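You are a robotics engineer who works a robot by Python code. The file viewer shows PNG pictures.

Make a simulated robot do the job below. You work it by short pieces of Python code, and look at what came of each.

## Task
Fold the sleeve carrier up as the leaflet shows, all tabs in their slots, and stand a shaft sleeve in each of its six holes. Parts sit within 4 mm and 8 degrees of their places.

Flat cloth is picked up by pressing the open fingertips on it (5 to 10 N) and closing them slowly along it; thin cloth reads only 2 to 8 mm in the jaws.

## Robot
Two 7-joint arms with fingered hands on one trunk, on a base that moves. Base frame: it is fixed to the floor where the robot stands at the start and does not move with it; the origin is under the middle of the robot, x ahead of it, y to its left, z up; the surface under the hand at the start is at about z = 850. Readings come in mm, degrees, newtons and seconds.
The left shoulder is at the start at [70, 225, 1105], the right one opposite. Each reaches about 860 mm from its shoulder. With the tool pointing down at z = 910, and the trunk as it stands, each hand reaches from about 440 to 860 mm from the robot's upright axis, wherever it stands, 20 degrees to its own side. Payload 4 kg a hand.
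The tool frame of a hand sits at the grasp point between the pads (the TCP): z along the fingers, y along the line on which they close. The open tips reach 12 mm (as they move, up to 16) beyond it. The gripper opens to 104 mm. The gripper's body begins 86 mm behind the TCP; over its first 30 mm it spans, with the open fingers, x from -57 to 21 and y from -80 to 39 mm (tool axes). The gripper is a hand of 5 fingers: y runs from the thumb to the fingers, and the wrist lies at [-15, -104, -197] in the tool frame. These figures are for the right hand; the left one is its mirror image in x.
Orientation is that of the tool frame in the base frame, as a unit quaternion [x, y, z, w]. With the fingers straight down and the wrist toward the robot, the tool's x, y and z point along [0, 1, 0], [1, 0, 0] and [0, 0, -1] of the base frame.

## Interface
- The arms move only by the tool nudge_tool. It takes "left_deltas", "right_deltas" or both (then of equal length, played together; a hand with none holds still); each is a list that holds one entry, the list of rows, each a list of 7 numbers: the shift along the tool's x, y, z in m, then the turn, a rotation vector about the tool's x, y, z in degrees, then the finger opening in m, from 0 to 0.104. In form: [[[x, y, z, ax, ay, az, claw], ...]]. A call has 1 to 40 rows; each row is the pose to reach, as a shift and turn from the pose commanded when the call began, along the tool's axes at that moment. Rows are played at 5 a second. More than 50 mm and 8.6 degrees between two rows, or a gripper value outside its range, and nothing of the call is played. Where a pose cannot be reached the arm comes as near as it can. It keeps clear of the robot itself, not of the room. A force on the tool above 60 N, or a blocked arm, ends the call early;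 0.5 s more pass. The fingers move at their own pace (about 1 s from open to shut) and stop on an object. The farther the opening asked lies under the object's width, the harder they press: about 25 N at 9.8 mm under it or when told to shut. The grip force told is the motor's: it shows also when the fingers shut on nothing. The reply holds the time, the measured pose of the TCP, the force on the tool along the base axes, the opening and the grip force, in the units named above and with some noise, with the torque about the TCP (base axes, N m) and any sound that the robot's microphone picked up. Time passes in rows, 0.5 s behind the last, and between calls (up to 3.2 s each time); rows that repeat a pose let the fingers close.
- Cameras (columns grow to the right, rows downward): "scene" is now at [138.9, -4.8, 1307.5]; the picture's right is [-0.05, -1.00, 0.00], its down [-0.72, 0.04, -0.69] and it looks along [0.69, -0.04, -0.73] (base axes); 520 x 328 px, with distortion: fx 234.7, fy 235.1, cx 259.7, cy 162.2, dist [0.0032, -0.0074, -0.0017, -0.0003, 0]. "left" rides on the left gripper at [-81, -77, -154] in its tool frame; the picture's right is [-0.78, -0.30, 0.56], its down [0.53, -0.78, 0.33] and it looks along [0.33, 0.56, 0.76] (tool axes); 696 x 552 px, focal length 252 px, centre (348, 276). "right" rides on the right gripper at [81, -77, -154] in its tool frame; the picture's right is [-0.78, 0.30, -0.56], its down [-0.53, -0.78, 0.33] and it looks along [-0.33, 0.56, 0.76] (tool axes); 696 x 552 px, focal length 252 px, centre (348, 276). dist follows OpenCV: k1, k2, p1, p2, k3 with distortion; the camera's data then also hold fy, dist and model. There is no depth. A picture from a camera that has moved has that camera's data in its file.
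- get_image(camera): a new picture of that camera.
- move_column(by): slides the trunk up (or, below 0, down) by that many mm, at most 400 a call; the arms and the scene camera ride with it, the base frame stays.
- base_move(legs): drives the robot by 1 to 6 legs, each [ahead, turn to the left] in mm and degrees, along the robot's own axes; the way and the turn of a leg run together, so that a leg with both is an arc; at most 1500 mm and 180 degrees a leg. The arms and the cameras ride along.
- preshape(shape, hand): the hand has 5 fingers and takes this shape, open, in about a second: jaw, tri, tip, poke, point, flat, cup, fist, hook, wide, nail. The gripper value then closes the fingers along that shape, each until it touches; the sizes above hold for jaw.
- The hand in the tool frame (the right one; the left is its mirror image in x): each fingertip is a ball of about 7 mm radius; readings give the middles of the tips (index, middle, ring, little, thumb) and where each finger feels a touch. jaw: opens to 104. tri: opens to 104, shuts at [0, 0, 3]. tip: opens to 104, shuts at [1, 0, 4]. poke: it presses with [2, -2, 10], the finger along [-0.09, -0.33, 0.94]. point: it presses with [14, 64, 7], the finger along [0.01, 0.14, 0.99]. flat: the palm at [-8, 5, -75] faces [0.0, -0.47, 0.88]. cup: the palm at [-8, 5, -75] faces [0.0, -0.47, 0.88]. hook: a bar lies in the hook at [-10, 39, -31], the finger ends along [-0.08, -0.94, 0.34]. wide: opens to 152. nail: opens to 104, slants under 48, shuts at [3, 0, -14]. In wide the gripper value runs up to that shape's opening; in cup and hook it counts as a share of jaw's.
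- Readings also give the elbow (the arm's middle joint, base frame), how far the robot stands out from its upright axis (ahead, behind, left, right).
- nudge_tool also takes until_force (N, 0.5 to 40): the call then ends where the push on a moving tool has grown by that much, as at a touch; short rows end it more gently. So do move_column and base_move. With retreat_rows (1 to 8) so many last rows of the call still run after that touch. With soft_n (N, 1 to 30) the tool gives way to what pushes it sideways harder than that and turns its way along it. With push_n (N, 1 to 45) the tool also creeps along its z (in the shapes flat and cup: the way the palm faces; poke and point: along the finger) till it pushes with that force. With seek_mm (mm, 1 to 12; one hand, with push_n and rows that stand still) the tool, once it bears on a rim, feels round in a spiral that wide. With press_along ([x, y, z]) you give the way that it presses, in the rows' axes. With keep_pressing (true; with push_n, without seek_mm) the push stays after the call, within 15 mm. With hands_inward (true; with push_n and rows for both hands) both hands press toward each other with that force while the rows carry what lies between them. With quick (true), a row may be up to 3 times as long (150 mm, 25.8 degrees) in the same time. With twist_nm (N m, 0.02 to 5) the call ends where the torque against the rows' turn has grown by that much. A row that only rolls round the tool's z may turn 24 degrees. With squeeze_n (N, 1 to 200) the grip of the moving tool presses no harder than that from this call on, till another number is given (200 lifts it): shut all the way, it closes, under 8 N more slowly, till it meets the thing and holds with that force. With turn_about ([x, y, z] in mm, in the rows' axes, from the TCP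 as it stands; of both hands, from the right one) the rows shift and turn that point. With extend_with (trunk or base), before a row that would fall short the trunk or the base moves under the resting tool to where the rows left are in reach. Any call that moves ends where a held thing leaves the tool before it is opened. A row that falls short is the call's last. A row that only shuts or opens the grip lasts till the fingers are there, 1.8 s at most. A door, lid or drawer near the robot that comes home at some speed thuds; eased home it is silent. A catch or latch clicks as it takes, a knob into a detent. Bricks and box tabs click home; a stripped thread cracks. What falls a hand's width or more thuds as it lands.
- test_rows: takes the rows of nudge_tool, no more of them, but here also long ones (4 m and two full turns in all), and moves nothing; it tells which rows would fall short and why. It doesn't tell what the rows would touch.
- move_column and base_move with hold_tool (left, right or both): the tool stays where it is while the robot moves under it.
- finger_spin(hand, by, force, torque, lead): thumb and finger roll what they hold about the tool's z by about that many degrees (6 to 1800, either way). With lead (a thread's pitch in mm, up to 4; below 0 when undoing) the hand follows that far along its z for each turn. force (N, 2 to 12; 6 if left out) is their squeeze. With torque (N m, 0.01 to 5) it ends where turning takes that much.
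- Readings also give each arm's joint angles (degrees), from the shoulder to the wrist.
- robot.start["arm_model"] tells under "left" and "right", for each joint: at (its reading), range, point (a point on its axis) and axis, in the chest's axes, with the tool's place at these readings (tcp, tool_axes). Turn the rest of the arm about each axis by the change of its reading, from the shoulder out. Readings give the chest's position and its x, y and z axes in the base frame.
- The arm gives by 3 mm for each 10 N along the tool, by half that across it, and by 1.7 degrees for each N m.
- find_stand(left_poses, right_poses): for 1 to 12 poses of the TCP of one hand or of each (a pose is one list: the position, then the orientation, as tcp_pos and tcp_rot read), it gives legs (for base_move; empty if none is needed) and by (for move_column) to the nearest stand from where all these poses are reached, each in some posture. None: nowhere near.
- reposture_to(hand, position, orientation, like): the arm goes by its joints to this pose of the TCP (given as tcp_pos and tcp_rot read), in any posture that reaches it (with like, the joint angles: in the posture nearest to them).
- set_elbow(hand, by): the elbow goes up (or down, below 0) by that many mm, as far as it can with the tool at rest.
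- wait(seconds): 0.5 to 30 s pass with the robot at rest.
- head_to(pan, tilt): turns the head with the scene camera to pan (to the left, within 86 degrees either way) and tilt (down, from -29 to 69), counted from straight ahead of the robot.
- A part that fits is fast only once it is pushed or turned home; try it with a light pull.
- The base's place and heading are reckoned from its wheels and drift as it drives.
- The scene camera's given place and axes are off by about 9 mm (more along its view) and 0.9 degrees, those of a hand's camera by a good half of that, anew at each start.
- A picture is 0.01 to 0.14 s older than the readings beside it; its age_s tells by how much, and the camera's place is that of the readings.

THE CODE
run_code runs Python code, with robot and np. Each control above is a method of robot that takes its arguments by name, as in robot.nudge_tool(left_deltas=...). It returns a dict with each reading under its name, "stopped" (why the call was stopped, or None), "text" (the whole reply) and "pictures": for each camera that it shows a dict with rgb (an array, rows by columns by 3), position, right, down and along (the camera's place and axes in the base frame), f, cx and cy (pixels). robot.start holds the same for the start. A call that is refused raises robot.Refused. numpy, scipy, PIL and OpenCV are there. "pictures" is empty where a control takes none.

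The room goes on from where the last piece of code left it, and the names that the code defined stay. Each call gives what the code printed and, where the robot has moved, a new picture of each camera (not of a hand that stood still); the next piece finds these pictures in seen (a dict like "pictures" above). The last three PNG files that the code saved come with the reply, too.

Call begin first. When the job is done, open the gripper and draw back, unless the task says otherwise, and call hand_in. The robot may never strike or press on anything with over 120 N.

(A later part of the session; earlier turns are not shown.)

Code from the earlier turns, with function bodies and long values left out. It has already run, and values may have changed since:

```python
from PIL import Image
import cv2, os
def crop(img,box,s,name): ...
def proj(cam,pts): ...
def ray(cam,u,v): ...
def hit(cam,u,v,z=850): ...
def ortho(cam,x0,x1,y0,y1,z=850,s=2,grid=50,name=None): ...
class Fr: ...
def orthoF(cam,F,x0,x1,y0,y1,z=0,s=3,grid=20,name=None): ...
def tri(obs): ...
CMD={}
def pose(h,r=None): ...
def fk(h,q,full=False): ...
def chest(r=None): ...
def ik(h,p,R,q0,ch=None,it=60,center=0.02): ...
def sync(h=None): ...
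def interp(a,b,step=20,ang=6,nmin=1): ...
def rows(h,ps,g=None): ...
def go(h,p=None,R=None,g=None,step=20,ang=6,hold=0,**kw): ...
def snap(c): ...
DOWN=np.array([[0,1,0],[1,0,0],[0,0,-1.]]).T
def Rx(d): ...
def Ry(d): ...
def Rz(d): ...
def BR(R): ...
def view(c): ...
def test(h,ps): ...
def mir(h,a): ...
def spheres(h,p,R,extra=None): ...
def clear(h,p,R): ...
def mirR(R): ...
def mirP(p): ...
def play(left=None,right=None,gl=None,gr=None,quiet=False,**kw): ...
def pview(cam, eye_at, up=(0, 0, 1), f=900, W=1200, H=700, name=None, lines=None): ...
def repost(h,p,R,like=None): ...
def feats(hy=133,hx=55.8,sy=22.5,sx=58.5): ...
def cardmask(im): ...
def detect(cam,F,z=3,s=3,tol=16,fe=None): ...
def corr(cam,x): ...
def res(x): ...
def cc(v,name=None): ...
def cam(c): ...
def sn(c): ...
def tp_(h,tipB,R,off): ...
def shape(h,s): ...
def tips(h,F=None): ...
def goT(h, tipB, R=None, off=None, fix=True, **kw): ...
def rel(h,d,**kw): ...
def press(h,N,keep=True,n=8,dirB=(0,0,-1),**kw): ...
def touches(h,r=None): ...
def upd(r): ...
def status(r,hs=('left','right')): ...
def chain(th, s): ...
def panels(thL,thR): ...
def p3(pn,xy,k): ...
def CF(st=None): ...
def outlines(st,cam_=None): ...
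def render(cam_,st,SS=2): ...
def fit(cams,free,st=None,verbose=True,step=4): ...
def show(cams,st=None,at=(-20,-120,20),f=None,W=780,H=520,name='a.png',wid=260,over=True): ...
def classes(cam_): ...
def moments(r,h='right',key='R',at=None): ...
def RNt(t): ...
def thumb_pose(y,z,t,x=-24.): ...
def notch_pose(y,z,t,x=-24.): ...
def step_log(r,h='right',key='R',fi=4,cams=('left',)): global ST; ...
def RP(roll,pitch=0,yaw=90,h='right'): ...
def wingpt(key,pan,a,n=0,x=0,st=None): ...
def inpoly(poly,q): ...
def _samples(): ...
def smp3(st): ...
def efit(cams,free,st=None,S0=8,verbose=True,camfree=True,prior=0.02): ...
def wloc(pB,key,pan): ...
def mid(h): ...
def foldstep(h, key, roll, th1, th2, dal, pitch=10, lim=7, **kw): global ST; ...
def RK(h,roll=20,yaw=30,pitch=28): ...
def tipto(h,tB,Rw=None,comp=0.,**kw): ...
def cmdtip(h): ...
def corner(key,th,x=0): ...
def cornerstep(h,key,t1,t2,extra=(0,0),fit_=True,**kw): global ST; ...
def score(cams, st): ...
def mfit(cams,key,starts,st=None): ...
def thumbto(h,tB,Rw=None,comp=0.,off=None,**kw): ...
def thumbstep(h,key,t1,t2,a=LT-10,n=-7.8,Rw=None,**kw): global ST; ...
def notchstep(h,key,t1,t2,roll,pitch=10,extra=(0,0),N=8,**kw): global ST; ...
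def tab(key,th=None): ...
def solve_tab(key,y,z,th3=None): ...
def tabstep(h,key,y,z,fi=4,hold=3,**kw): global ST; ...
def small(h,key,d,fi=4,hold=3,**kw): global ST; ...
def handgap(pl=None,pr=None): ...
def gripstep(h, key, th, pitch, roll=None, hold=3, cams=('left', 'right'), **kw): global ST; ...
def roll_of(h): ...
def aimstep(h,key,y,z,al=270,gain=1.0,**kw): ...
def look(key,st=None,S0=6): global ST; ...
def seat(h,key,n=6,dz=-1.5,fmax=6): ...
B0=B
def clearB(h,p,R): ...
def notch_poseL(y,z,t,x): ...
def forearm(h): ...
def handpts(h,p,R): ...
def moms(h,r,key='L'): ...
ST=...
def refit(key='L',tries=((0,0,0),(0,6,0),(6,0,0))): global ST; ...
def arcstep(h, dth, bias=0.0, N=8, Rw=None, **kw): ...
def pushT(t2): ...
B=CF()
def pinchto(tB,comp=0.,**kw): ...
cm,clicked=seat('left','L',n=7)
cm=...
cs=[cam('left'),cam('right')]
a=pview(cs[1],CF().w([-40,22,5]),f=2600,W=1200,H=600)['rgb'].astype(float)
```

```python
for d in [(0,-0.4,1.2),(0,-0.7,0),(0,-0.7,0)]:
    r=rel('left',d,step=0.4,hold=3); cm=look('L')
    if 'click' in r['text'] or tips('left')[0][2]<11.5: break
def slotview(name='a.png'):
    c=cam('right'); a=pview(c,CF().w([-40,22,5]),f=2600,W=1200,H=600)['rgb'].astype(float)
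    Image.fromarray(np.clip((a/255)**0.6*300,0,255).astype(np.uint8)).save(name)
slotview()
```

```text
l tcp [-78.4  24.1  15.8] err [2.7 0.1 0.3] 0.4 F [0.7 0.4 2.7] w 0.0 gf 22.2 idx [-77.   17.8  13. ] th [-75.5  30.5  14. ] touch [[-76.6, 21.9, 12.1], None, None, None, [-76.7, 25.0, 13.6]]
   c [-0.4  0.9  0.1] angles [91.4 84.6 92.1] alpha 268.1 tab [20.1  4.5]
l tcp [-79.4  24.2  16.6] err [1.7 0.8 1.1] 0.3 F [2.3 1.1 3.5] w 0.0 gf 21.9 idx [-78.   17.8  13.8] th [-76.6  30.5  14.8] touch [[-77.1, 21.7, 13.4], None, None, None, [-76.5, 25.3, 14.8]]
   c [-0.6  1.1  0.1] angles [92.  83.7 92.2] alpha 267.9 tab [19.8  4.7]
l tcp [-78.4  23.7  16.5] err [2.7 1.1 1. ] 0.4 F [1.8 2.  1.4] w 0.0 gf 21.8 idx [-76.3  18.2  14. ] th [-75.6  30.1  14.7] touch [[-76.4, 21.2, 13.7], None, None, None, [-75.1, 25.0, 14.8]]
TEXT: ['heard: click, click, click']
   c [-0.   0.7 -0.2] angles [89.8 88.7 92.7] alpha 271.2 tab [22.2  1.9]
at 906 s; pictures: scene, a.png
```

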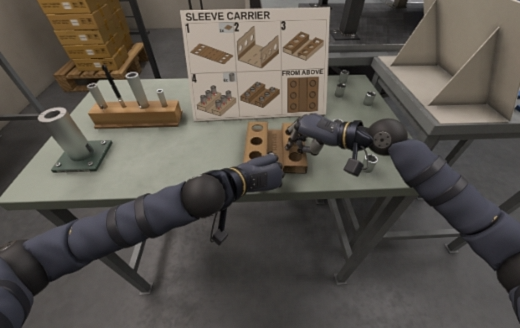

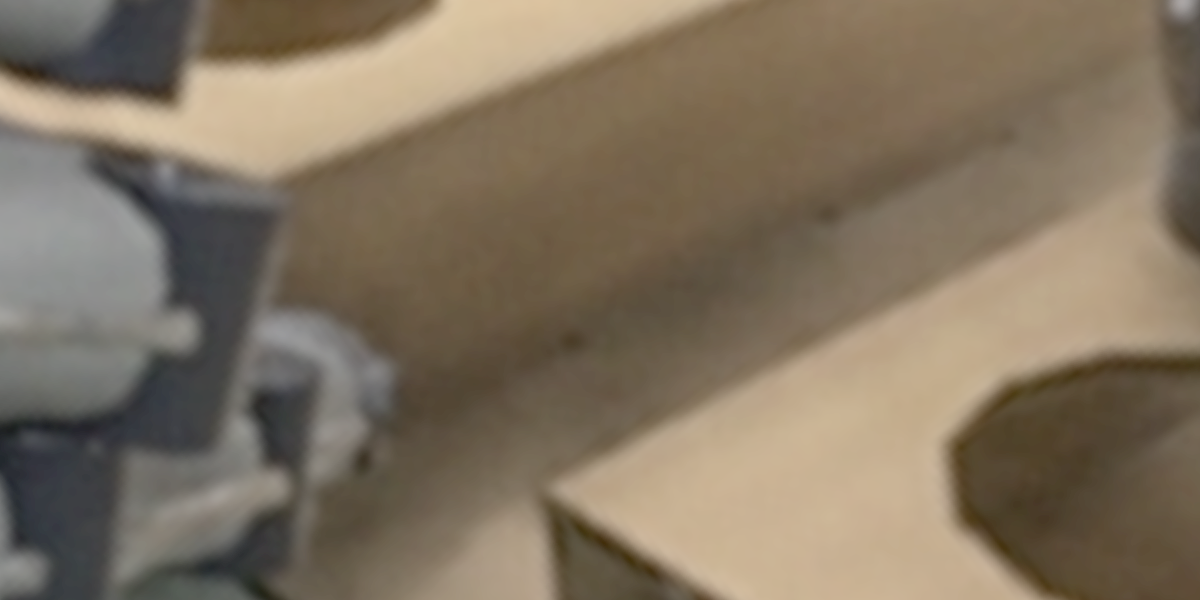

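```python
r=rel('left',[0,0.4,-1.5],step=0.5,hold=3)
if (B.R.T@np.array(r['left_mean force']))[2]<4: r=rel('left',[0,0,-1.2],step=0.5,hold=3)
cm=look('L')
r=go('left',g=0.012,hold=6)
cm=look('L')
r=rel('left',[-26,0,2.5],step=2,hold=2)
r=rel('left',[-15,5,35],step=8,hold=3)
cm=look('L')
show(cm,at=(-50,0,15),name='a.png',wid=220)
show(cm,at=(-50,0,15),name='b.png',wid=220,over=False)
```

```text
l tcp [-78.6  24.   16.1] err [2.5 0.9 2.1] 0.2 F [2.4 0.4 3. ] w 0.0 gf 21.5 idx [-76.8  18.2  12.6] th [-75.8  30.3  14.3] touch [[-76.1, 22.0, 12.9], None, None, None, [-76.2, 24.5, 14.5]]
l tcp [-78.6  24.   16. ] err [2.5 0.9 3.2] 0.2 F [2.5 0.6 3.2] w 0.0 gf 22.4 idx [-76.8  18.2  12.5] th [-75.8  30.3  14.2] touch [[-77.1, 21.5, 13.1], None, None, None, [-76.6, 24.5, 13.6]]
   c [-0.3  0.4 -0.2] angles [89.  89.7 92.3] alpha 271.0 tab [22.4  1.8]
l tcp [-79.5  23.4  14.7] err [1.6 0.3 1.9] 0.4 F [0.2 0.1 0.5] w 9.8 gf 0.1 idx [-75.4  10.2  13. ] th [-76.4  37.1  13.3] touch None
   c [ 0.1  0.8 -0.2] angles [90.4 87.8 92.8] alpha 271.0 tab [21.8  2.3]
l tcp [-105.3   22.2   13.5] err [ 1.8 -0.9 -1.8] 0.4 F [0.2 0.1 0.3] w 9.8 gf 0.0 idx [-101.3    9.1   11.8] th [-102.3   35.9   12.1] touch None
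l tcp [-119.6   26.7   49.9] err [ 2.5 -1.3 -0.4] 0.4 F [-0.  -0.3  0.1] w 9.8 gf 0.0 idx [-115.5   13.6   48.2] th [-116.5   40.4   48.5] touch None
   c [ 0.2 -0.3 -0.4] angles [89.9 88.5 91.5] alpha 269.9 tab [21.5  2.1]
at 918 s; pictures: scene, left, a.png, b.png
```

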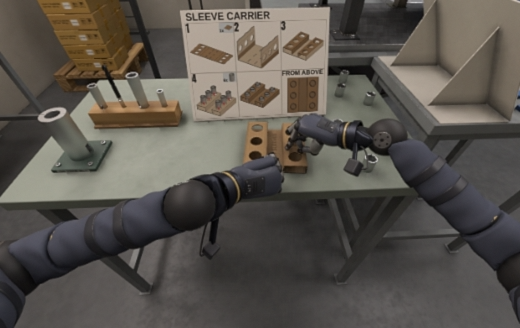

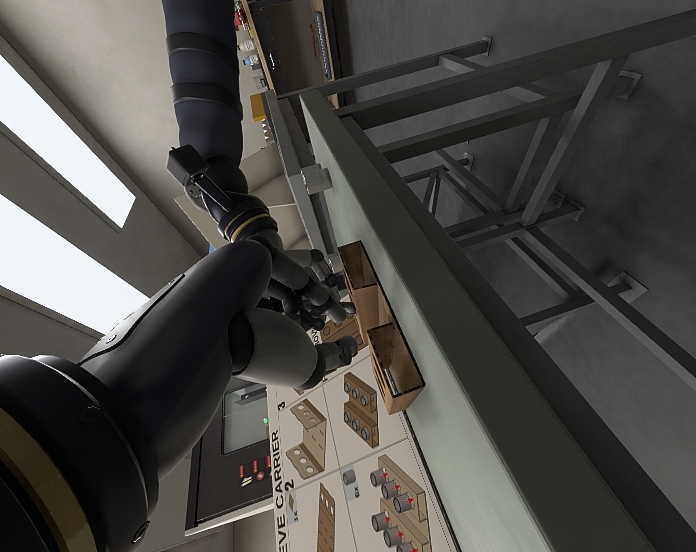

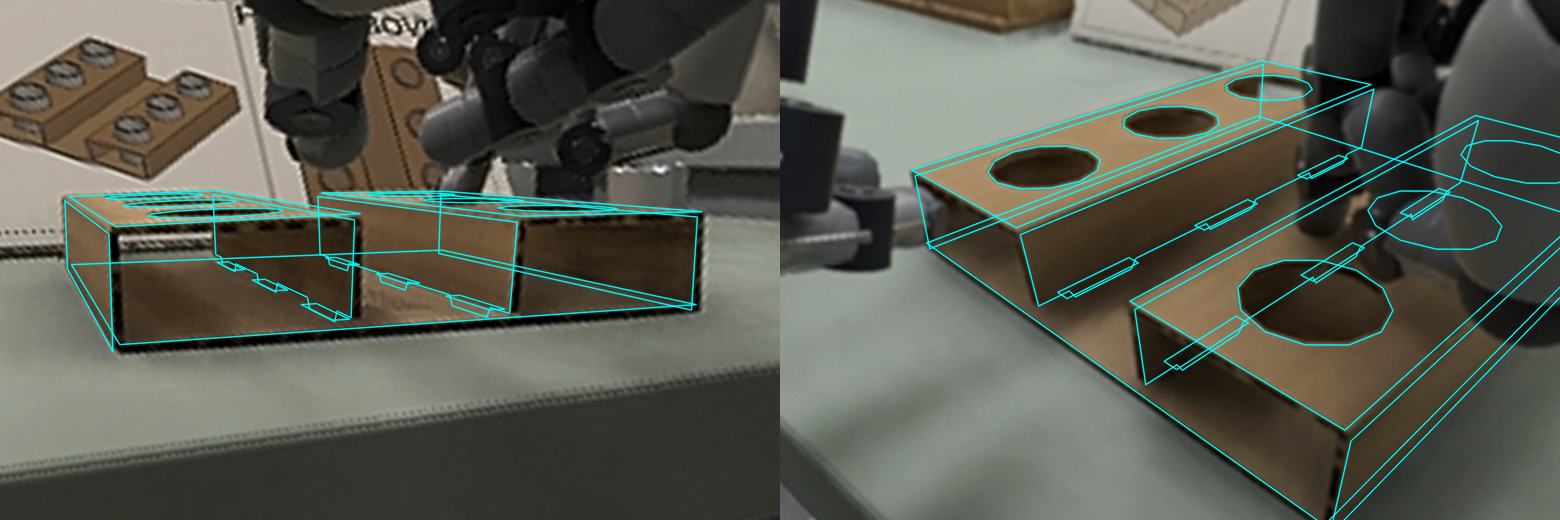

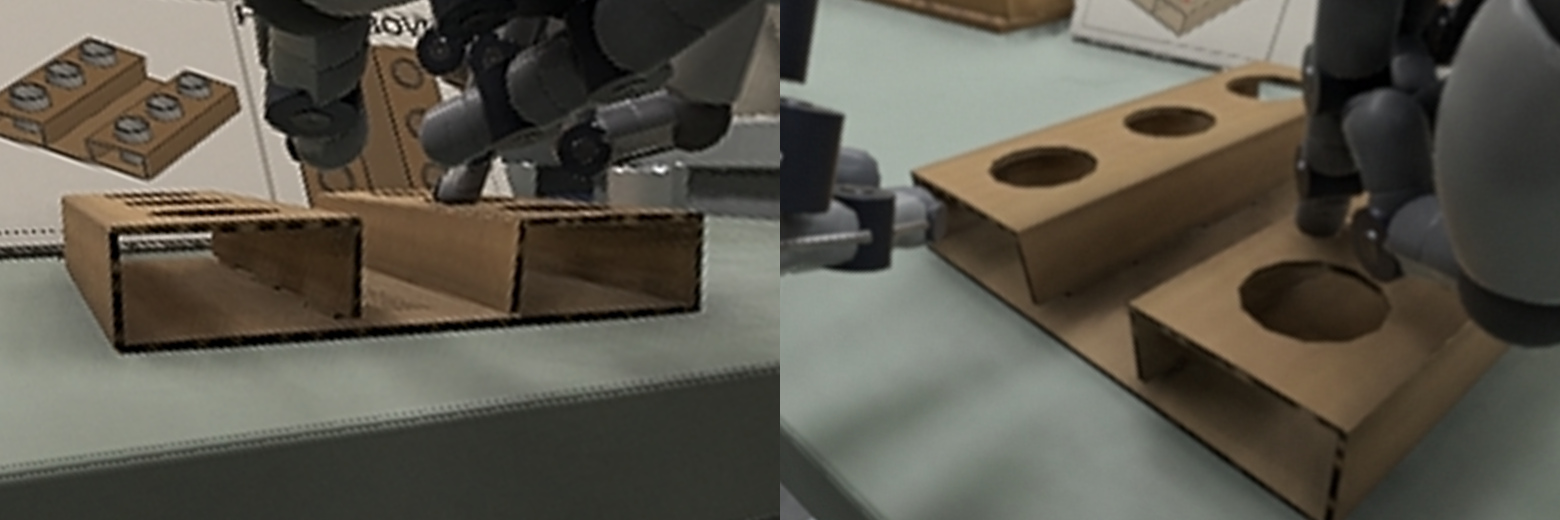

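```python
r=rel('left',[-30,75,15],step=12,hold=1)
sync('right')
r=rel('right',[0,0,26],step=3,hold=2); sync('right')
pR=CMD['right'][0]+B.R@[0,62,-12]
print(handgap(pr=(pR,CMD['right'][1])))
cm=look('L')
```

```text
l tcp [-151.5  101.7   63.8] err [ 0.6 -1.4 -1.5] 0.3 F [ 0.2  0.3 -0.3] w 9.8 gf 0.1 idx [-147.5   88.5   62.1] th [-148.4  115.3   62.3] touch None
r tcp [-25.5 -35.1  51. ] err [  3.5   1.  -10.3] 0.9 F [ 0.3  0.1 -0.1] w 0.1 gf 0.0 idx [-26.4 -32.4  49.1] th [-43.  -53.4  84.6] touch None
94.0
   c [ 0.3  0.6 -0.2] angles [89.7 89.  92. ] alpha 270.7 tab [22.   1.8]
at 922 s; pictures: scene, right, left
```

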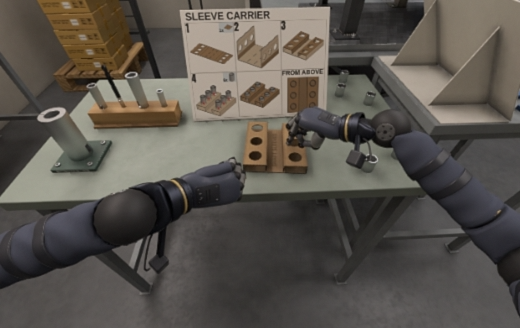

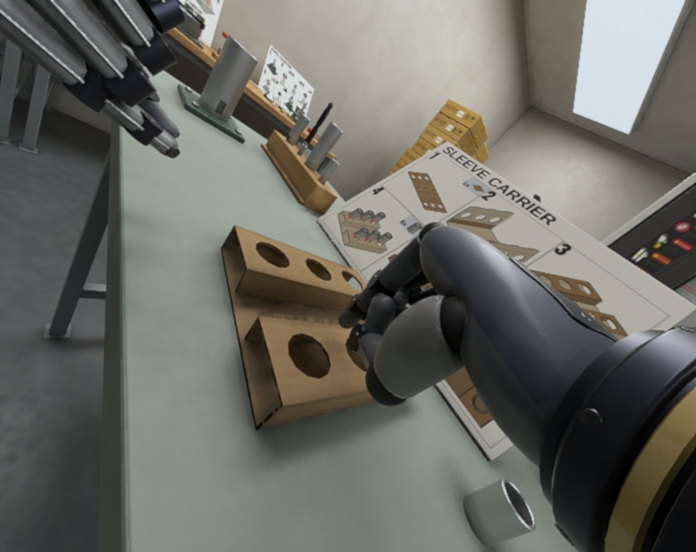

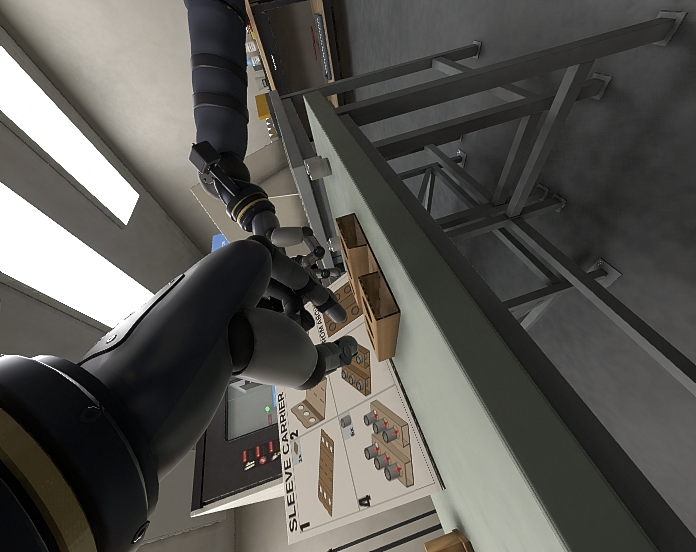

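```python
r=tipto('right',[-27,30,52],step=10,hold=1)
r=tipto('right',[-27,30,42],step=4,hold=3,comp=0.6)
r=press('right',8,n=12,keep=False)
cm=look('L'); show(cm,at=(-50,20,15),name='a.png',wid=160,over=False)
r=rel('right',[0,0,30],step=3,hold=2); sync('right')
cm=look('L'); show(cm,at=(-50,20,15),name='b.png',wid=160,over=False)
ST=efit(cm,'cLR',ST,S0=4)
```

```text
r tcp [-27.   27.2  55.4] err [-0.8 -0.1  1.5] 0.1 F [-0.8  0.1 -0.8] w 0.1 gf 0.0 idx [-27.8  29.9  53.5] th [-44.3   8.9  89. ] touch None
r tcp [-27.1  25.8  44.4] err [-1.4 -1.5  1.3] 0.0 F [ 0.4 -0.3  0.4] w 0.1 gf 0.1 idx [-28.   28.6  42.5] th [-44.6   7.5  78. ] touch None
r tcp [-28.3  25.7  36.4] err [0. 0. 0.] 0.0 F [ 0.1 -0.6  5.5] w 0.1 gf 0.0 idx [-28.4  29.7  34. ] th [-46.1   7.3  69.7] touch [[-28.1, 34.3, 29.3], None, None, None, None]
  tips [-28.4  29.7  34. ]
   c [-1.2  0.1 -0.4] angles [91.5 89.  93.6] alpha 274.1 tab [22.7  0. ]
r tcp [-26.   24.6  59. ] err [ 2.3 -1.1 -7.4] 0.6 F [ 0.5  0.1 -0.3] w 0.1 gf 0.1 idx [-26.3  28.   57.3] th [-43.5   6.4  92.5] touch None
   c [-0.  -0.6 -0.3] angles [89.8 90.8 90.2] alpha 270.7 tab [22.  -0.1]
efit c [-0.2 -1.  -0.2] L [88.5 92.1 89.8] R [89.6 90.9 88.3] | tipL [22.3  2.9] tipR [-21.2   2.9] n [190, 248] rms 0.40 dcam [np.float64(0.0), np.float64(0.0)]
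at 930 s; pictures: scene, right, a.png, b.png
```

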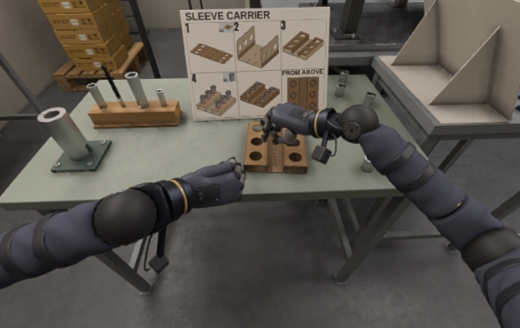

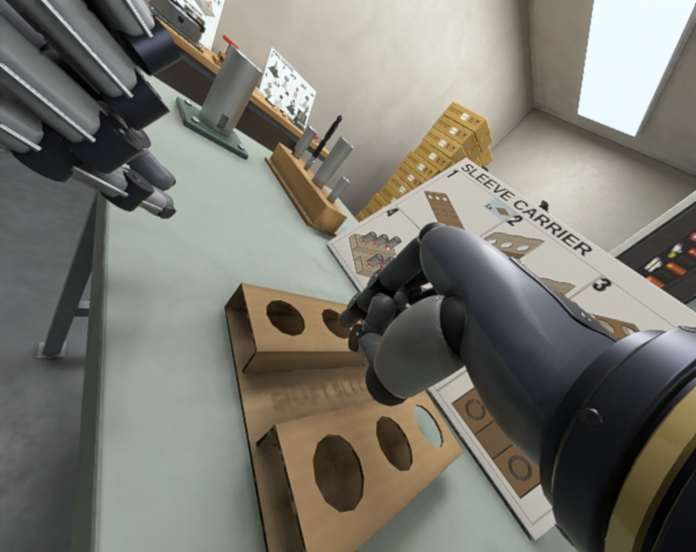

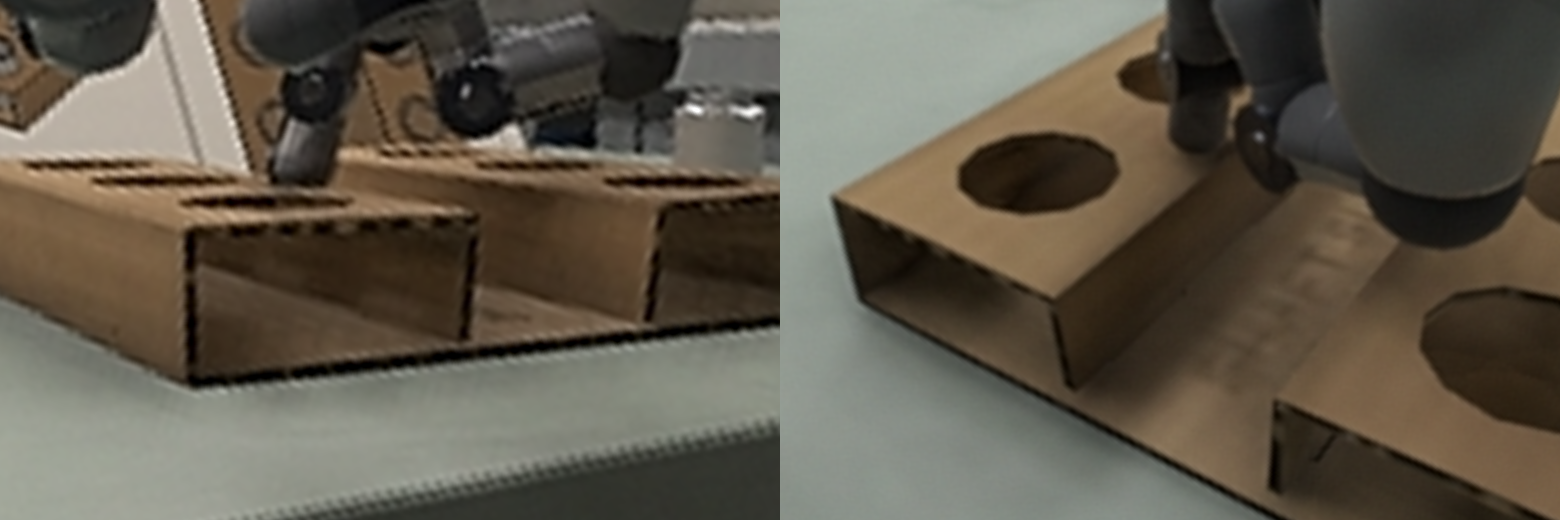

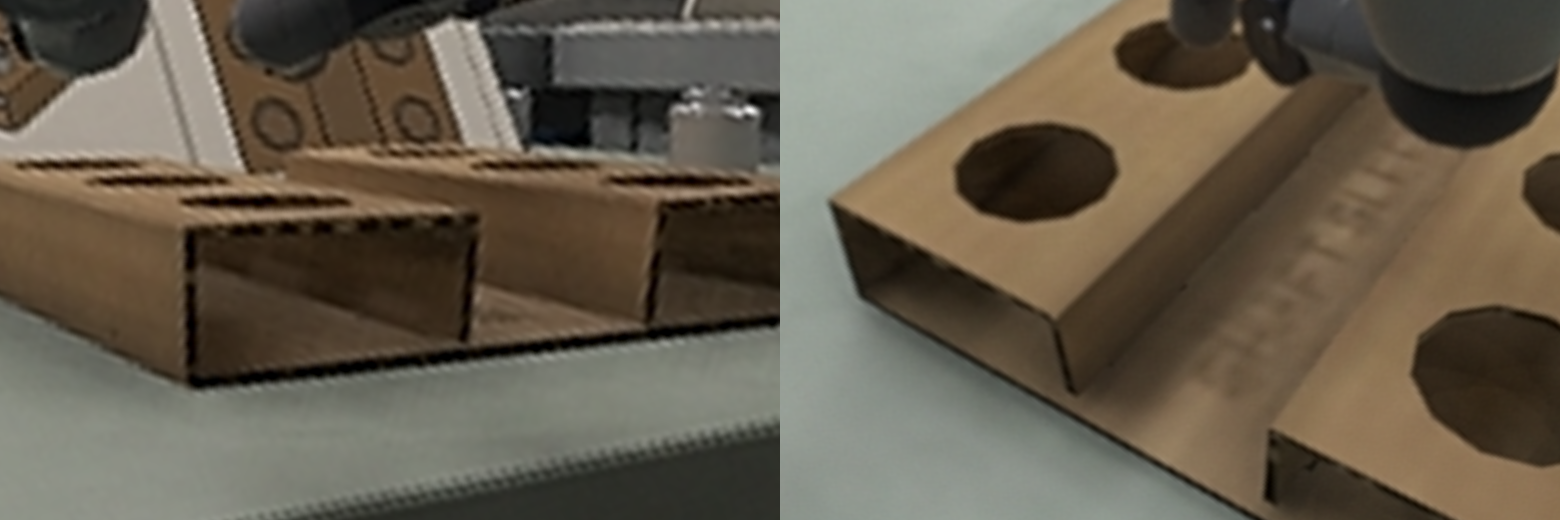

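```python
r=rel('right',[0,-30,60],step=12,hold=1)
def RD(yaw,pitch=0,roll=0,h='right'):
    R=Rz(yaw)@Rx(roll)@Ry(-pitch)@DOWN
    return B0.R@(R if h=='right' else mirR(R))
p=B0.w([-30,-290,130]); Rw=RD(25)
ps=interp(CMD['right'],(p,Rw),20,6); print(test('right',ps), [min(clearB('right',*q)[k] for q in ps) for k in ('table','leaflet')])
r=go('right',p,Rw,hold=2)
r=shape('right','tip')
r=go('right',g=0.045,hold=6)
print(r['text'])
V1=cam('right')
```

```text
r tcp [-25.7  -6.1 118.6] err [ 0.3 -0.7 -0.4] 0.1 F [-1.   1.  -0.4] w 0.1 gf 0.1 idx [-26.1  -2.7 116.9] th [-43.2 -24.3 152.1] touch None
every row is in reach
right fingertips at the last pose, as now bent (base frame): [[545.0, -145.0, 978.0], [548.0, -157.0, 1028.0], [556.0, -171.0, 1036.0], [561.0, -182.0, 1042.0], [539.0, -145.0, 1022.0]] [np.float64(151.0), np.float64(189.0)]
r tcp [   6.4 -217.8  131.5] err [-0.2  0.8  1.5] 0.4 F [-0.3 -0.2 -0. ] w 0.1 gf 0.1 idx [   6.6 -215.4  128.6] th [   0.3 -214.3  172.9] touch None
tip 93.6 [[0.2, 56.3, 2.7], [-8.9, -4.1, -46.9], [-25.4, -7.0, -54.8], [-36.6, -8.6, -60.8], [0.2, -55.1, 2.7]]
r tcp [   6.4 -217.7  131.5] err [-0.2  0.9  1.5] 0.4 F [ 0.  0. -0.] w 45.4 gf 0.2 idx [  31.5 -203.4  127.4] th [ -19.9 -232.8  128. ] touch None
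time: 938.1
left_tcp_pos: [351.5, 149.7, 914.9]
left_tcp_rot: [0.856, 0.058, 0.513, -0.029]
left_contact_force: [-0.2, 0.5, -0.3]
left_mean force: [0.01, 0.08, -0.24]
left_ft_torque: [0.03, 0.0, 0.0]
left_gripper_width: 9.8
left_grip_force: 0.0
left_shape: tip
left_fingertips: [[0.3, 13.1, 4.5], [7.8, -3.9, -47.4], [24.9, -7.0, -55.9], [36.6, -8.3, -61.9], [0.3, -13.7, 3.3]]
left_joint angles: [48.6, 48.2, -63.9, 136.8, 24.0, -48.3, -26.6]
left_elbow: [34.5, 502.9, 951.2]
right_tcp_pos: [546.3, -147.8, 981.5]
right_tcp_rot: [0.436, 0.9, -0.003, -0.001]
right_contact_force: [0.0, 0.2, -0.2]
right_mean force: [0.04, 0.05, -0.01]
right_ft_torque: [-0.01, -0.02, 0.0]
right_gripper_width: 45.4
right_grip_force: 0.2
right_shape: tip
right_fingertips: [[-0.6, 28.9, 3.9], [-8.9, -4.1, -46.9], [-25.4, -7.0, -54.8], [-35.9, -8.5, -61.4], [0.6, -30.3, 3.7]]
right_joint angles: [66.7, 50.8, -40.8, 92.9, 71.1, -84.0, 5.4]
right_elbow: [265.9, -398.0, 1022.6]
right joints allow a turn about the tool's z of: [170.0, -90.0]
trunk travel left (down, up): [-594.0, 346.0]
robot x, y, heading: [-103.9, 2.9, 12.9]
stands out: [655.0, 270.0, 533.0, 552.0]
chest position: [-107.9, 0.7, 1097.8]
chest axes: [[0.9748, 0.223, -0.0002], [-0.223, 0.9748, 0.0001], [0.0002, 0.0, 1.0]]
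head pan, tilt: [-3.1, 46.5]
at 938 s; pictures: scene, right
```

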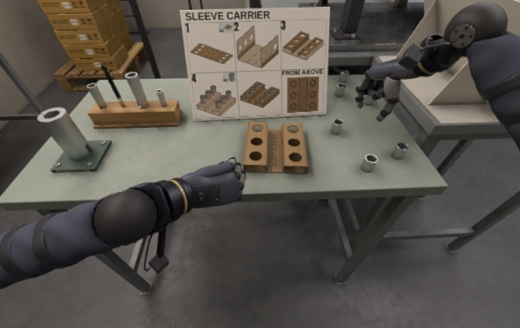

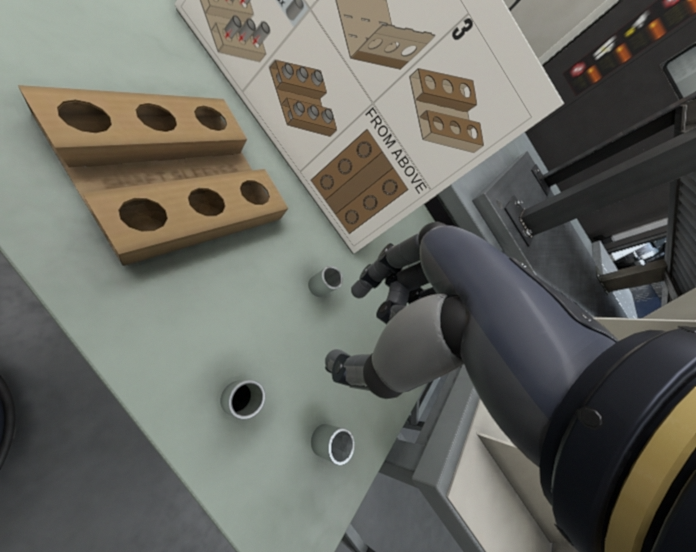

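```python
r=go('right',B0.w([-90,-300,85]),RD(40),hold=3)
V2=cam('right')
SL={1:(-100,-298),2:(-62,-398),3:(52,-259)}
def slv(c,xy,wid=80,W=380,lines=None,z=20):
    t=B0.w([xy[0],xy[1],z]); return pview(c,t,f=W*np.linalg.norm(t-c['position'])/wid,W=W,H=W,lines=lines)['rgb']
def circ(xy,r,z,F=None):
    a=np.linspace(0,2*np.pi,49); return (F or B0).w(np.c_[xy[0]+r*np.cos(a),xy[1]+r*np.sin(a),np.full(49,z)])
Image.fromarray(np.vstack([np.hstack([slv(c,SL[k],lines=[circ(SL[k],14.5,36),circ(SL[k],14.5,0)]) for k in SL]) for c in (V1,V2)])).save('a.png')
```

```text
r tcp [ -55.2 -233.2   86.4] err [-3.1  1.5  1.4] 0.5 F [-0.3  0.3 -0. ] w 45.4 gf 0.0 idx [ -34.5 -213.    82.4] th [ -76.9 -254.3   82.8] touch None
at 940 s; pictures: scene, right, a.png
```

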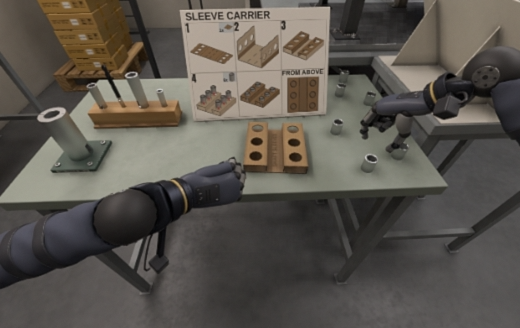

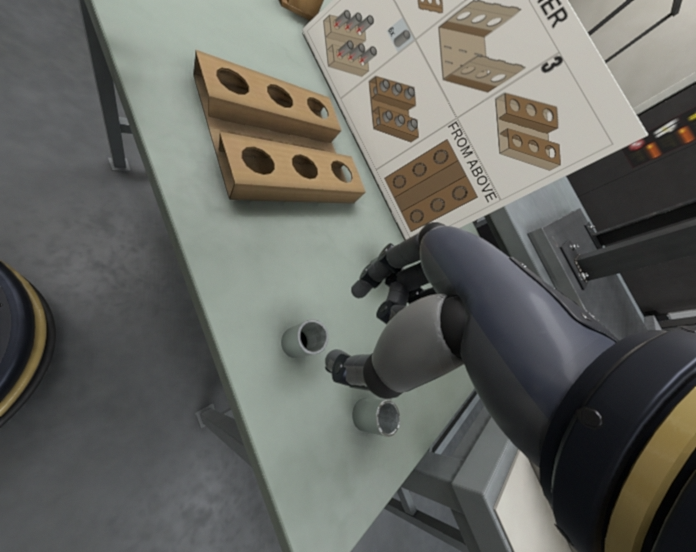

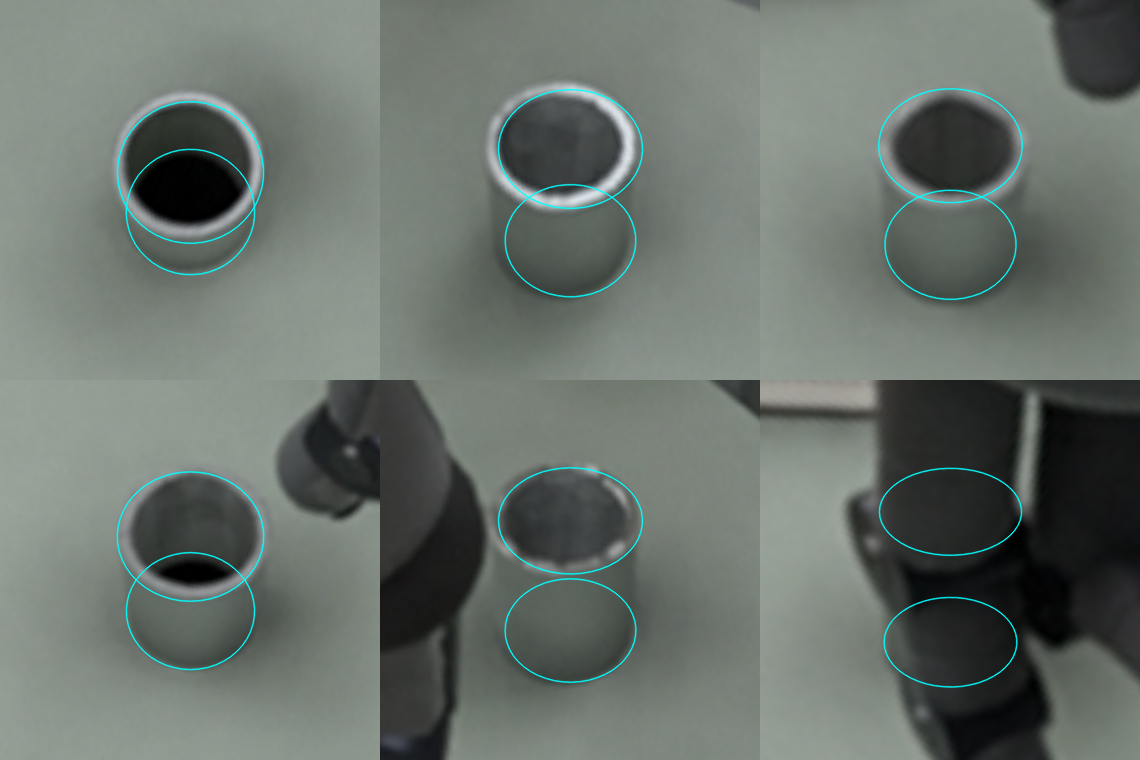

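```python
from scipy.optimize import minimize
from scipy.ndimage import map_coordinates
def gray(c):
    if 'g' not in c: c['g']=cv2.GaussianBlur(np.log(c['rgb'].astype(np.float32).mean(2)+15),(0,0),0.5)
    return c['g']
def ringscore(c,ctr,ri=12.,ro=15.,ax=None):
    a=np.linspace(0,2*np.pi,72,endpoint=False); u=np.c_[np.cos(a),np.sin(a),0*a]
    def s(r):
        q=proj(c,ctr+r*u); return map_coordinates(gray(c),[q[:,1],q[:,0]],order=1,mode='nearest')
    m=s((ri+ro)/2); return np.mean(np.clip(m-s(ri-1.5),-0.3,0.7))+0.6*np.mean(np.clip(m-s(ro+1.5),-0.3,0.4))
def ringfit(cs,w0,freez=False,freer=False,rng=8,ri=12.,ro=15.):
    w0=np.array(w0,float); best=None
    for dx in np.arange(-rng,rng+.1,1.5):
        for dy in np.arange(-rng,rng+.1,1.5):
            w=w0+[dx,dy,0]; s=sum(ringscore(c,w,ri,ro) for c in cs)
            if best is None or s>best[0]: best=(s,w)
    def f(x):
        w=best[1]+[x[0],x[1],x[2] if freez else 0]; dr=x[3] if freer else 0
        return -sum(ringscore(c,w,ri+dr,ro+dr) for c in cs)+1e-4*(x[2]**2+x[3]**2)
    o=minimize(f,np.zeros(4),method='Nelder-Mead',options=dict(initial_simplex=np.vstack([np.zeros(4),np.eye(4)]),xatol=0.03,fatol=1e-4))
    return best[1]+[o.x[0],o.x[1],o.x[2] if freez else 0],(o.x[3] if freer else 0),-o.fun/len(cs)
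for k in SL:
    for nm,cs in (('V1',[V1]),('V2',[V2]),('both',[V1,V2])):
        if k==3 and nm!='V1': continue
        w,dr,s=ringfit(cs,B0.w([*SL[k],36]),freez=nm=='both',freer=True); print(k,nm,B0.l(w),round(dr,2),round(s,2))
for V in (V1,V2):
    s_=efit([V],'c',ST,S0=5,camfree=False)
print(B0.l(V1['position']),B0.l(V2['position']))
```

```text
1 V1 [ -98.6 -298.9   36. ] 0.48 0.88
1 V2 [ -99.  -298.9   36. ] 0.46 0.68
1 both [ -98.6 -299.    35.2] 0.5 0.78
2 V1 [ -59.8 -397.6   36. ] 0.6 0.89
2 V2 [ -60.3 -396.9   36. ] 0.49 0.48
2 both [ -59.3 -398.1   34.8] 0.68 0.68
3 V1 [  51.3 -259.4   36. ] 0.23 0.7
efit c [-0.1  0.8  0. ] L [88.5 92.1 89.8] R [89.6 90.9 88.3] | tipL [22.3  2.9] tipR [-21.2   2.9] n [363] rms 0.45 dcam [np.float64(0.0)]
efit c [-1.2 -0.5 -0.1] L [88.5 92.1 89.8] R [89.6 90.9 88.3] | tipL [22.3  2.9] tipR [-21.2   2.9] n [373] rms 0.49 dcam [np.float64(0.0)]
[-136.7 -246.5  281.9] [-205.7 -283.7  235.9]
at 940 s; pictures: none, as the robot has not moved
```

```python
SL={1:np.array([-98.7,-298.9]),2:np.array([-59.8,-397.5]),3:np.array([51.3,-259.4])}
HS=35.; RI,RO=12.4,15.4
Rg=RD(40)
for xy in [(-55.1,50.3),(0,50.3),(-55.1,-50.3)]:
    p=CF().w([*xy,40]); print(xy,handgap(pr=(p,Rg)),handgap(pr=(p+[0,0,60],Rg)),clearB('right',p,Rg),test('right',[(p+[0,0,60],Rg),(p,Rg)]))
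def servo(pw,tol=0.8,n=3,step=4,**kw):
    # bring the measured TCP to pw
    for i in range(n):
        e=pw-pose('right')[0]
        if np.abs(e).max()<tol and i: break
        r=go('right',CMD['right'][0]+e*(1 if i==0 else 0.7),step=step,hold=3,quiet=True,**kw)
        if r['stopped']: print('STOP',r['stopped']); break
    return r
def approach(k,Rw):
    w=B0.w([*SL[k],HS]); p0=pose('right')[0]
    if p0[2]<850+95 and np.linalg.norm((p0-w)[:2])>25: go('right',np.r_[p0[:2],850+100],step=12,quiet=True)
    z=max(CMD['right'][0][2],850+80)
    go('right',np.r_[w[:2],z],Rw,g=0.048,step=20,hold=1,quiet=True)
    go('right',np.r_[w[:2],850+62],step=10,hold=3,quiet=True)
    c=cam('right'); w,_,s=ringfit([c],w,ri=RI,ro=RO,rng=6); print(' ring',B0.l(w),round(s,2)); SL[k]=B0.l(w)[:2]
    r=servo(np.r_[w[:2],850+50],n=2)
    r=servo(np.r_[w[:2],850+HS-4.2+3.9],n=3,step=3,until_force=3)
    c=cam('right'); w,_,s=ringfit([c],w,ri=RI,ro=RO,rng=3); p,R=pose('right'); print(' ring',B0.l(w),round(s,2),'in tool',R.T@(w-p)); status(r,['right'])
    return w,c
w,c=approach(1,Rg)
Image.fromarray(slv(c,B0.l(w)[:2],wid=110,W=600,lines=[circ(B0.l(w),RI,HS),circ(B0.l(w),RO,0)])).save('a.png')
```

```text
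(-55.1, 50.3) 26.0 80.0 {'table': np.float64(103.0), 'post': np.float64(391.0), 'leaflet': np.float64(170.0)} every row is in reach
right fingertips at the last pose, as now bent (base frame): [[468.0, 134.0, 886.0], [455.0, 102.0, 938.0], [466.0, 90.0, 945.0], [474.0, 82.0, 951.0], [432.0, 87.0, 888.0]]
(0, 50.3) 63.0 105.0 {'table': np.float64(103.0), 'post': np.float64(396.0), 'leaflet': np.float64(122.0)} every row is in reach
right fingertips at the last pose, as now bent (base frame): [[522.0, 141.0, 886.0], [510.0, 109.0, 937.0], [521.0, 97.0, 945.0], [528.0, 89.0, 951.0], [487.0, 93.0, 887.0]]
(-55.1, -50.3) 96.0 130.0 {'table': np.float64(103.0), 'post': np.float64(491.0), 'leaflet': np.float64(179.0)} every row is in reach
right fingertips at the last pose, as now bent (base frame): [[480.0, 34.0, 887.0], [467.0, 2.0, 938.0], [478.0, -10.0, 946.0], [486.0, -18.0, 952.0], [444.0, -13.0, 888.0]]
 ring [ -97.2 -299.5   35. ] 0.49
 ring [ -96.3 -299.7   35. ] 0.34 in tool [-1.8  0.3  0.7]
r tcp [ -59.8 -234.    35.7] err [-2.5  1.2  1.6] 0.2 F [-0.2  0.1  0.1] w 48.0 gf 0.1 idx [ -38.1 -212.1   31.5] th [ -82.1 -256.6   32.7] touch None
at 948 s; pictures: scene, right, a.png
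```

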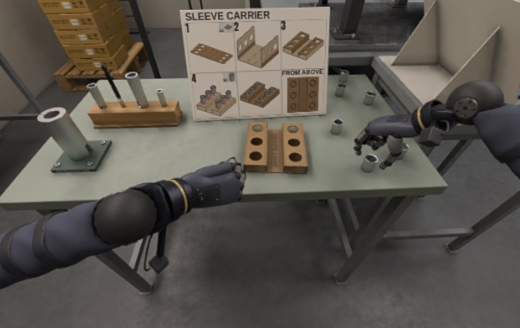

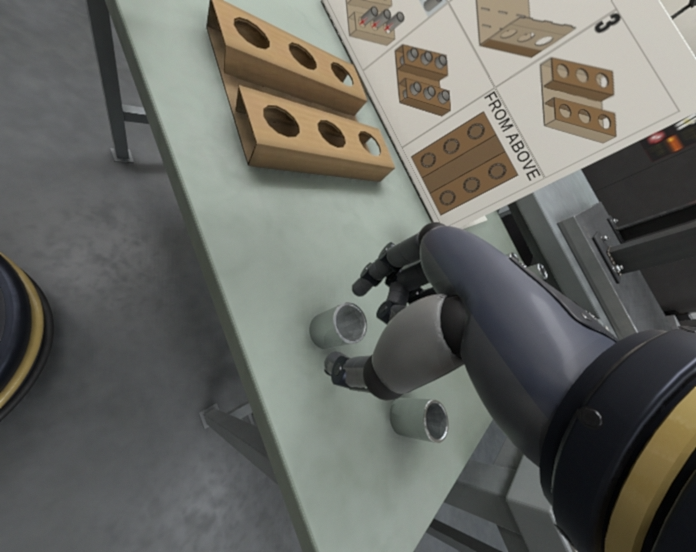

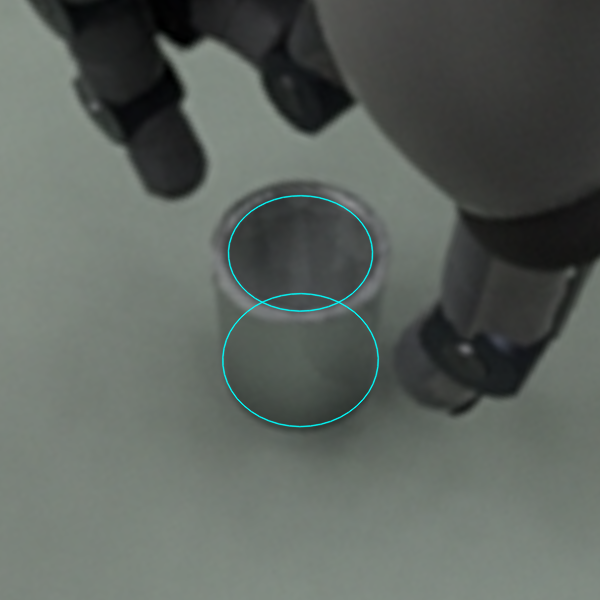

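```python
def inhand(name=None):
    p,R=pose('right'); c=cam('right'); w,_,s=ringfit([c],p+R@INH,ri=RI,ro=RO,rng=3); o=R.T@(w-p); print(' in hand',o,round(s,2))
    if name:
        b=B0.l(w); Image.fromarray(slv(c,b[:2],wid=110,W=600,z=b[2]-15,lines=[circ(b,RI,b[2]),circ(b,RO,b[2]-HS)])).save(name)
    return o,c
def grab(w):
    global INH
    p,R=pose('right'); d=np.r_[(w-p)[:2]*0.6,(850+HS-4.4+3.9-p[2])*0.8]
    if np.abs(d).max()>0.6: go('right',CMD['right'][0]+d,step=1,hold=2,quiet=True)
    go('right',g=0.036,hold=3,quiet=True,squeeze_n=10)
    r=go('right',g=0.0,hold=5,squeeze_n=10)
    p,R=pose('right'); INH=np.array([0,0,p[2]-850-HS]); print(np.array(r['right_fingertips'])[[0,4]])
    INH,c=inhand()
    r=go('right',CMD['right'][0]+[0,0,15],step=4,hold=1,quiet=True)
    r=go('right',CMD['right'][0]+[0,0,50],step=10,hold=3)
    o,c=inhand('a.png'); return r
r=grab(w)
```

```text
r tcp [ -56.8 -235.4   34.5] err [-0.3  0.4  1.3] 0.2 F [-0.  -0.2  0.1] w 20.7 gf 9.9 idx [ -44.  -221.7   30.6] th [ -70.5 -249.    31.3] touch [[-46.2, -223.5, 30.3], None, None, None, [-67.3, -245.1, 31.3]]
[[  0.4  18.7   3.9]
 [  0.3 -19.3   3.2]]
 in hand [ 4.1  0.9 -0.5] 0.35
r tcp [ -57.8 -233.7   98.6] err [-1.3  2.   0.4] 0.2 F [ 0.   0.4 -0.2] w 20.6 gf 10.3 idx [ -45.  -220.1   94.7] th [ -71.5 -247.4   95.4] touch [[-48.8, -222.9, 95.0], None, None, None, [-68.5, -242.7, 95.6]]
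 in hand [ 1.1  2.4 -0.5] 0.39
at 956 s; pictures: scene, right, a.png
```

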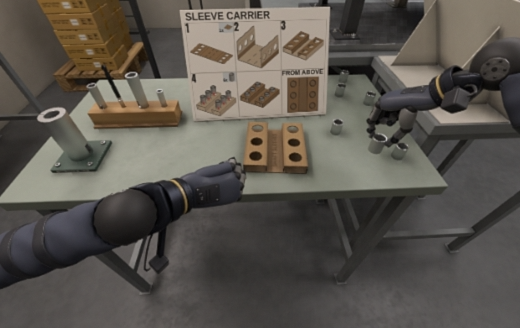

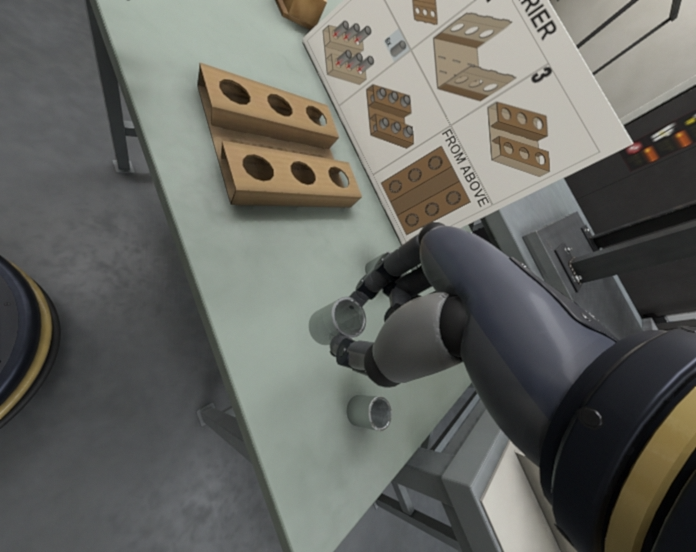

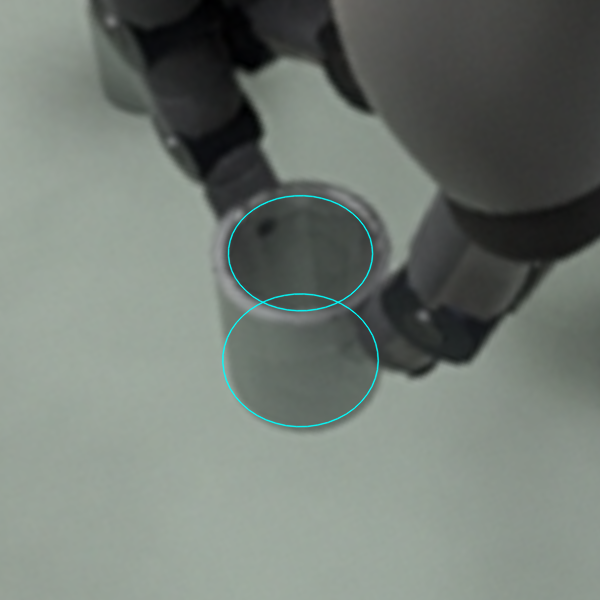

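```python
r=rel('left',[0,35,0],step=10,hold=1)
INH=np.array([1.0,2.0,-0.5])
def over(xy,zb,Rw=None,**kw):
    # TCP pose that puts the sleeve's bottom at height zb over the carrier point xy
    Rw=CMD['right'][1] if Rw is None else Rw
    return CF().w([xy[0],xy[1],zb+HS])-Rw@INH
def check(xy,name='b.png'):
    global ST
    cs=[cam('left'),cam('right')]; sR=efit([cs[1]],'c',ST,S0=4,camfree=False,verbose=False); sL=efit([cs[0]],'c',ST,S0=4,camfree=False,verbose=False)
    p,R=pose('right'); w,_,s=ringfit([cs[1]],p+R@INH,ri=RI,ro=RO,rng=1.5); q=CF(sR).l(w); q0=CF(sR).l(p+R@INH)
    print(' carrier R',sR['c'],'L',sL['c'],'ring-hole',q-[xy[0],xy[1],HS],'by INH',q0-[xy[0],xy[1],HS],round(s,2))
    ST=sR; ims=[]
    for c,st in zip(cs,(sL,sR)):
        F=CF(st); t=F.w([xy[0],xy[1],42]); L=[circ(xy,17.3,29,F),circ(xy,RO,q[2]-HS,F),circ(xy,RO,q[2],F)]
        ims.append(pview(c,t,f=600*np.linalg.norm(t-c['position'])/110,W=600,H=600,lines=L)['rgb'])
    Image.fromarray(np.hstack(ims)).save(name); return q,q0
H=(-55.1,50.3)
r=go('right',over(H,65),step=18,hold=1)
r=servo(over(H,35),step=6)
q,q0=check(H); status(r,['right'])
```

```text
l tcp [-149.9  137.6   64.9] err [ 2.2 -0.5 -0.4] 0.5 F [-1.   0.1  0.2] w 9.8 gf 0.1 idx [-145.8  124.4   63.2] th [-146.9  151.2   63.5] touch None
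r tcp [-56.7  49.3  98.4] err [-0.9  1.9 -1.1] 0.2 F [-0.7 -0.3 -1.4] w 21.0 gf 10.1 idx [-44.5  62.5  94.6] th [-69.9  35.7  95. ] touch [[-47.3, 60.2, 94.5], None, None, None, [-67.9, 41.2, 94.8]]
 carrier R [ 0.1 -1.3  0.2] L [ 0.5 -2.7 -0. ] ring-hole [-1.6  0.8 36.3] by INH [ 1.5  0.2 36.3] 0.53
r tcp [-54.3  46.9  70.8] err [0.1 0.9 2.2] 0.2 F [ 0.1  0.2 -0.7] w 20.8 gf 9.9 idx [-42.2  60.2  67. ] th [-68.   33.5  68.5] touch [[-45.0, 57.8, 66.5], None, None, None, [-64.4, 37.2, 68.6]]
at 965 s; pictures: scene, right, left, b.png
```

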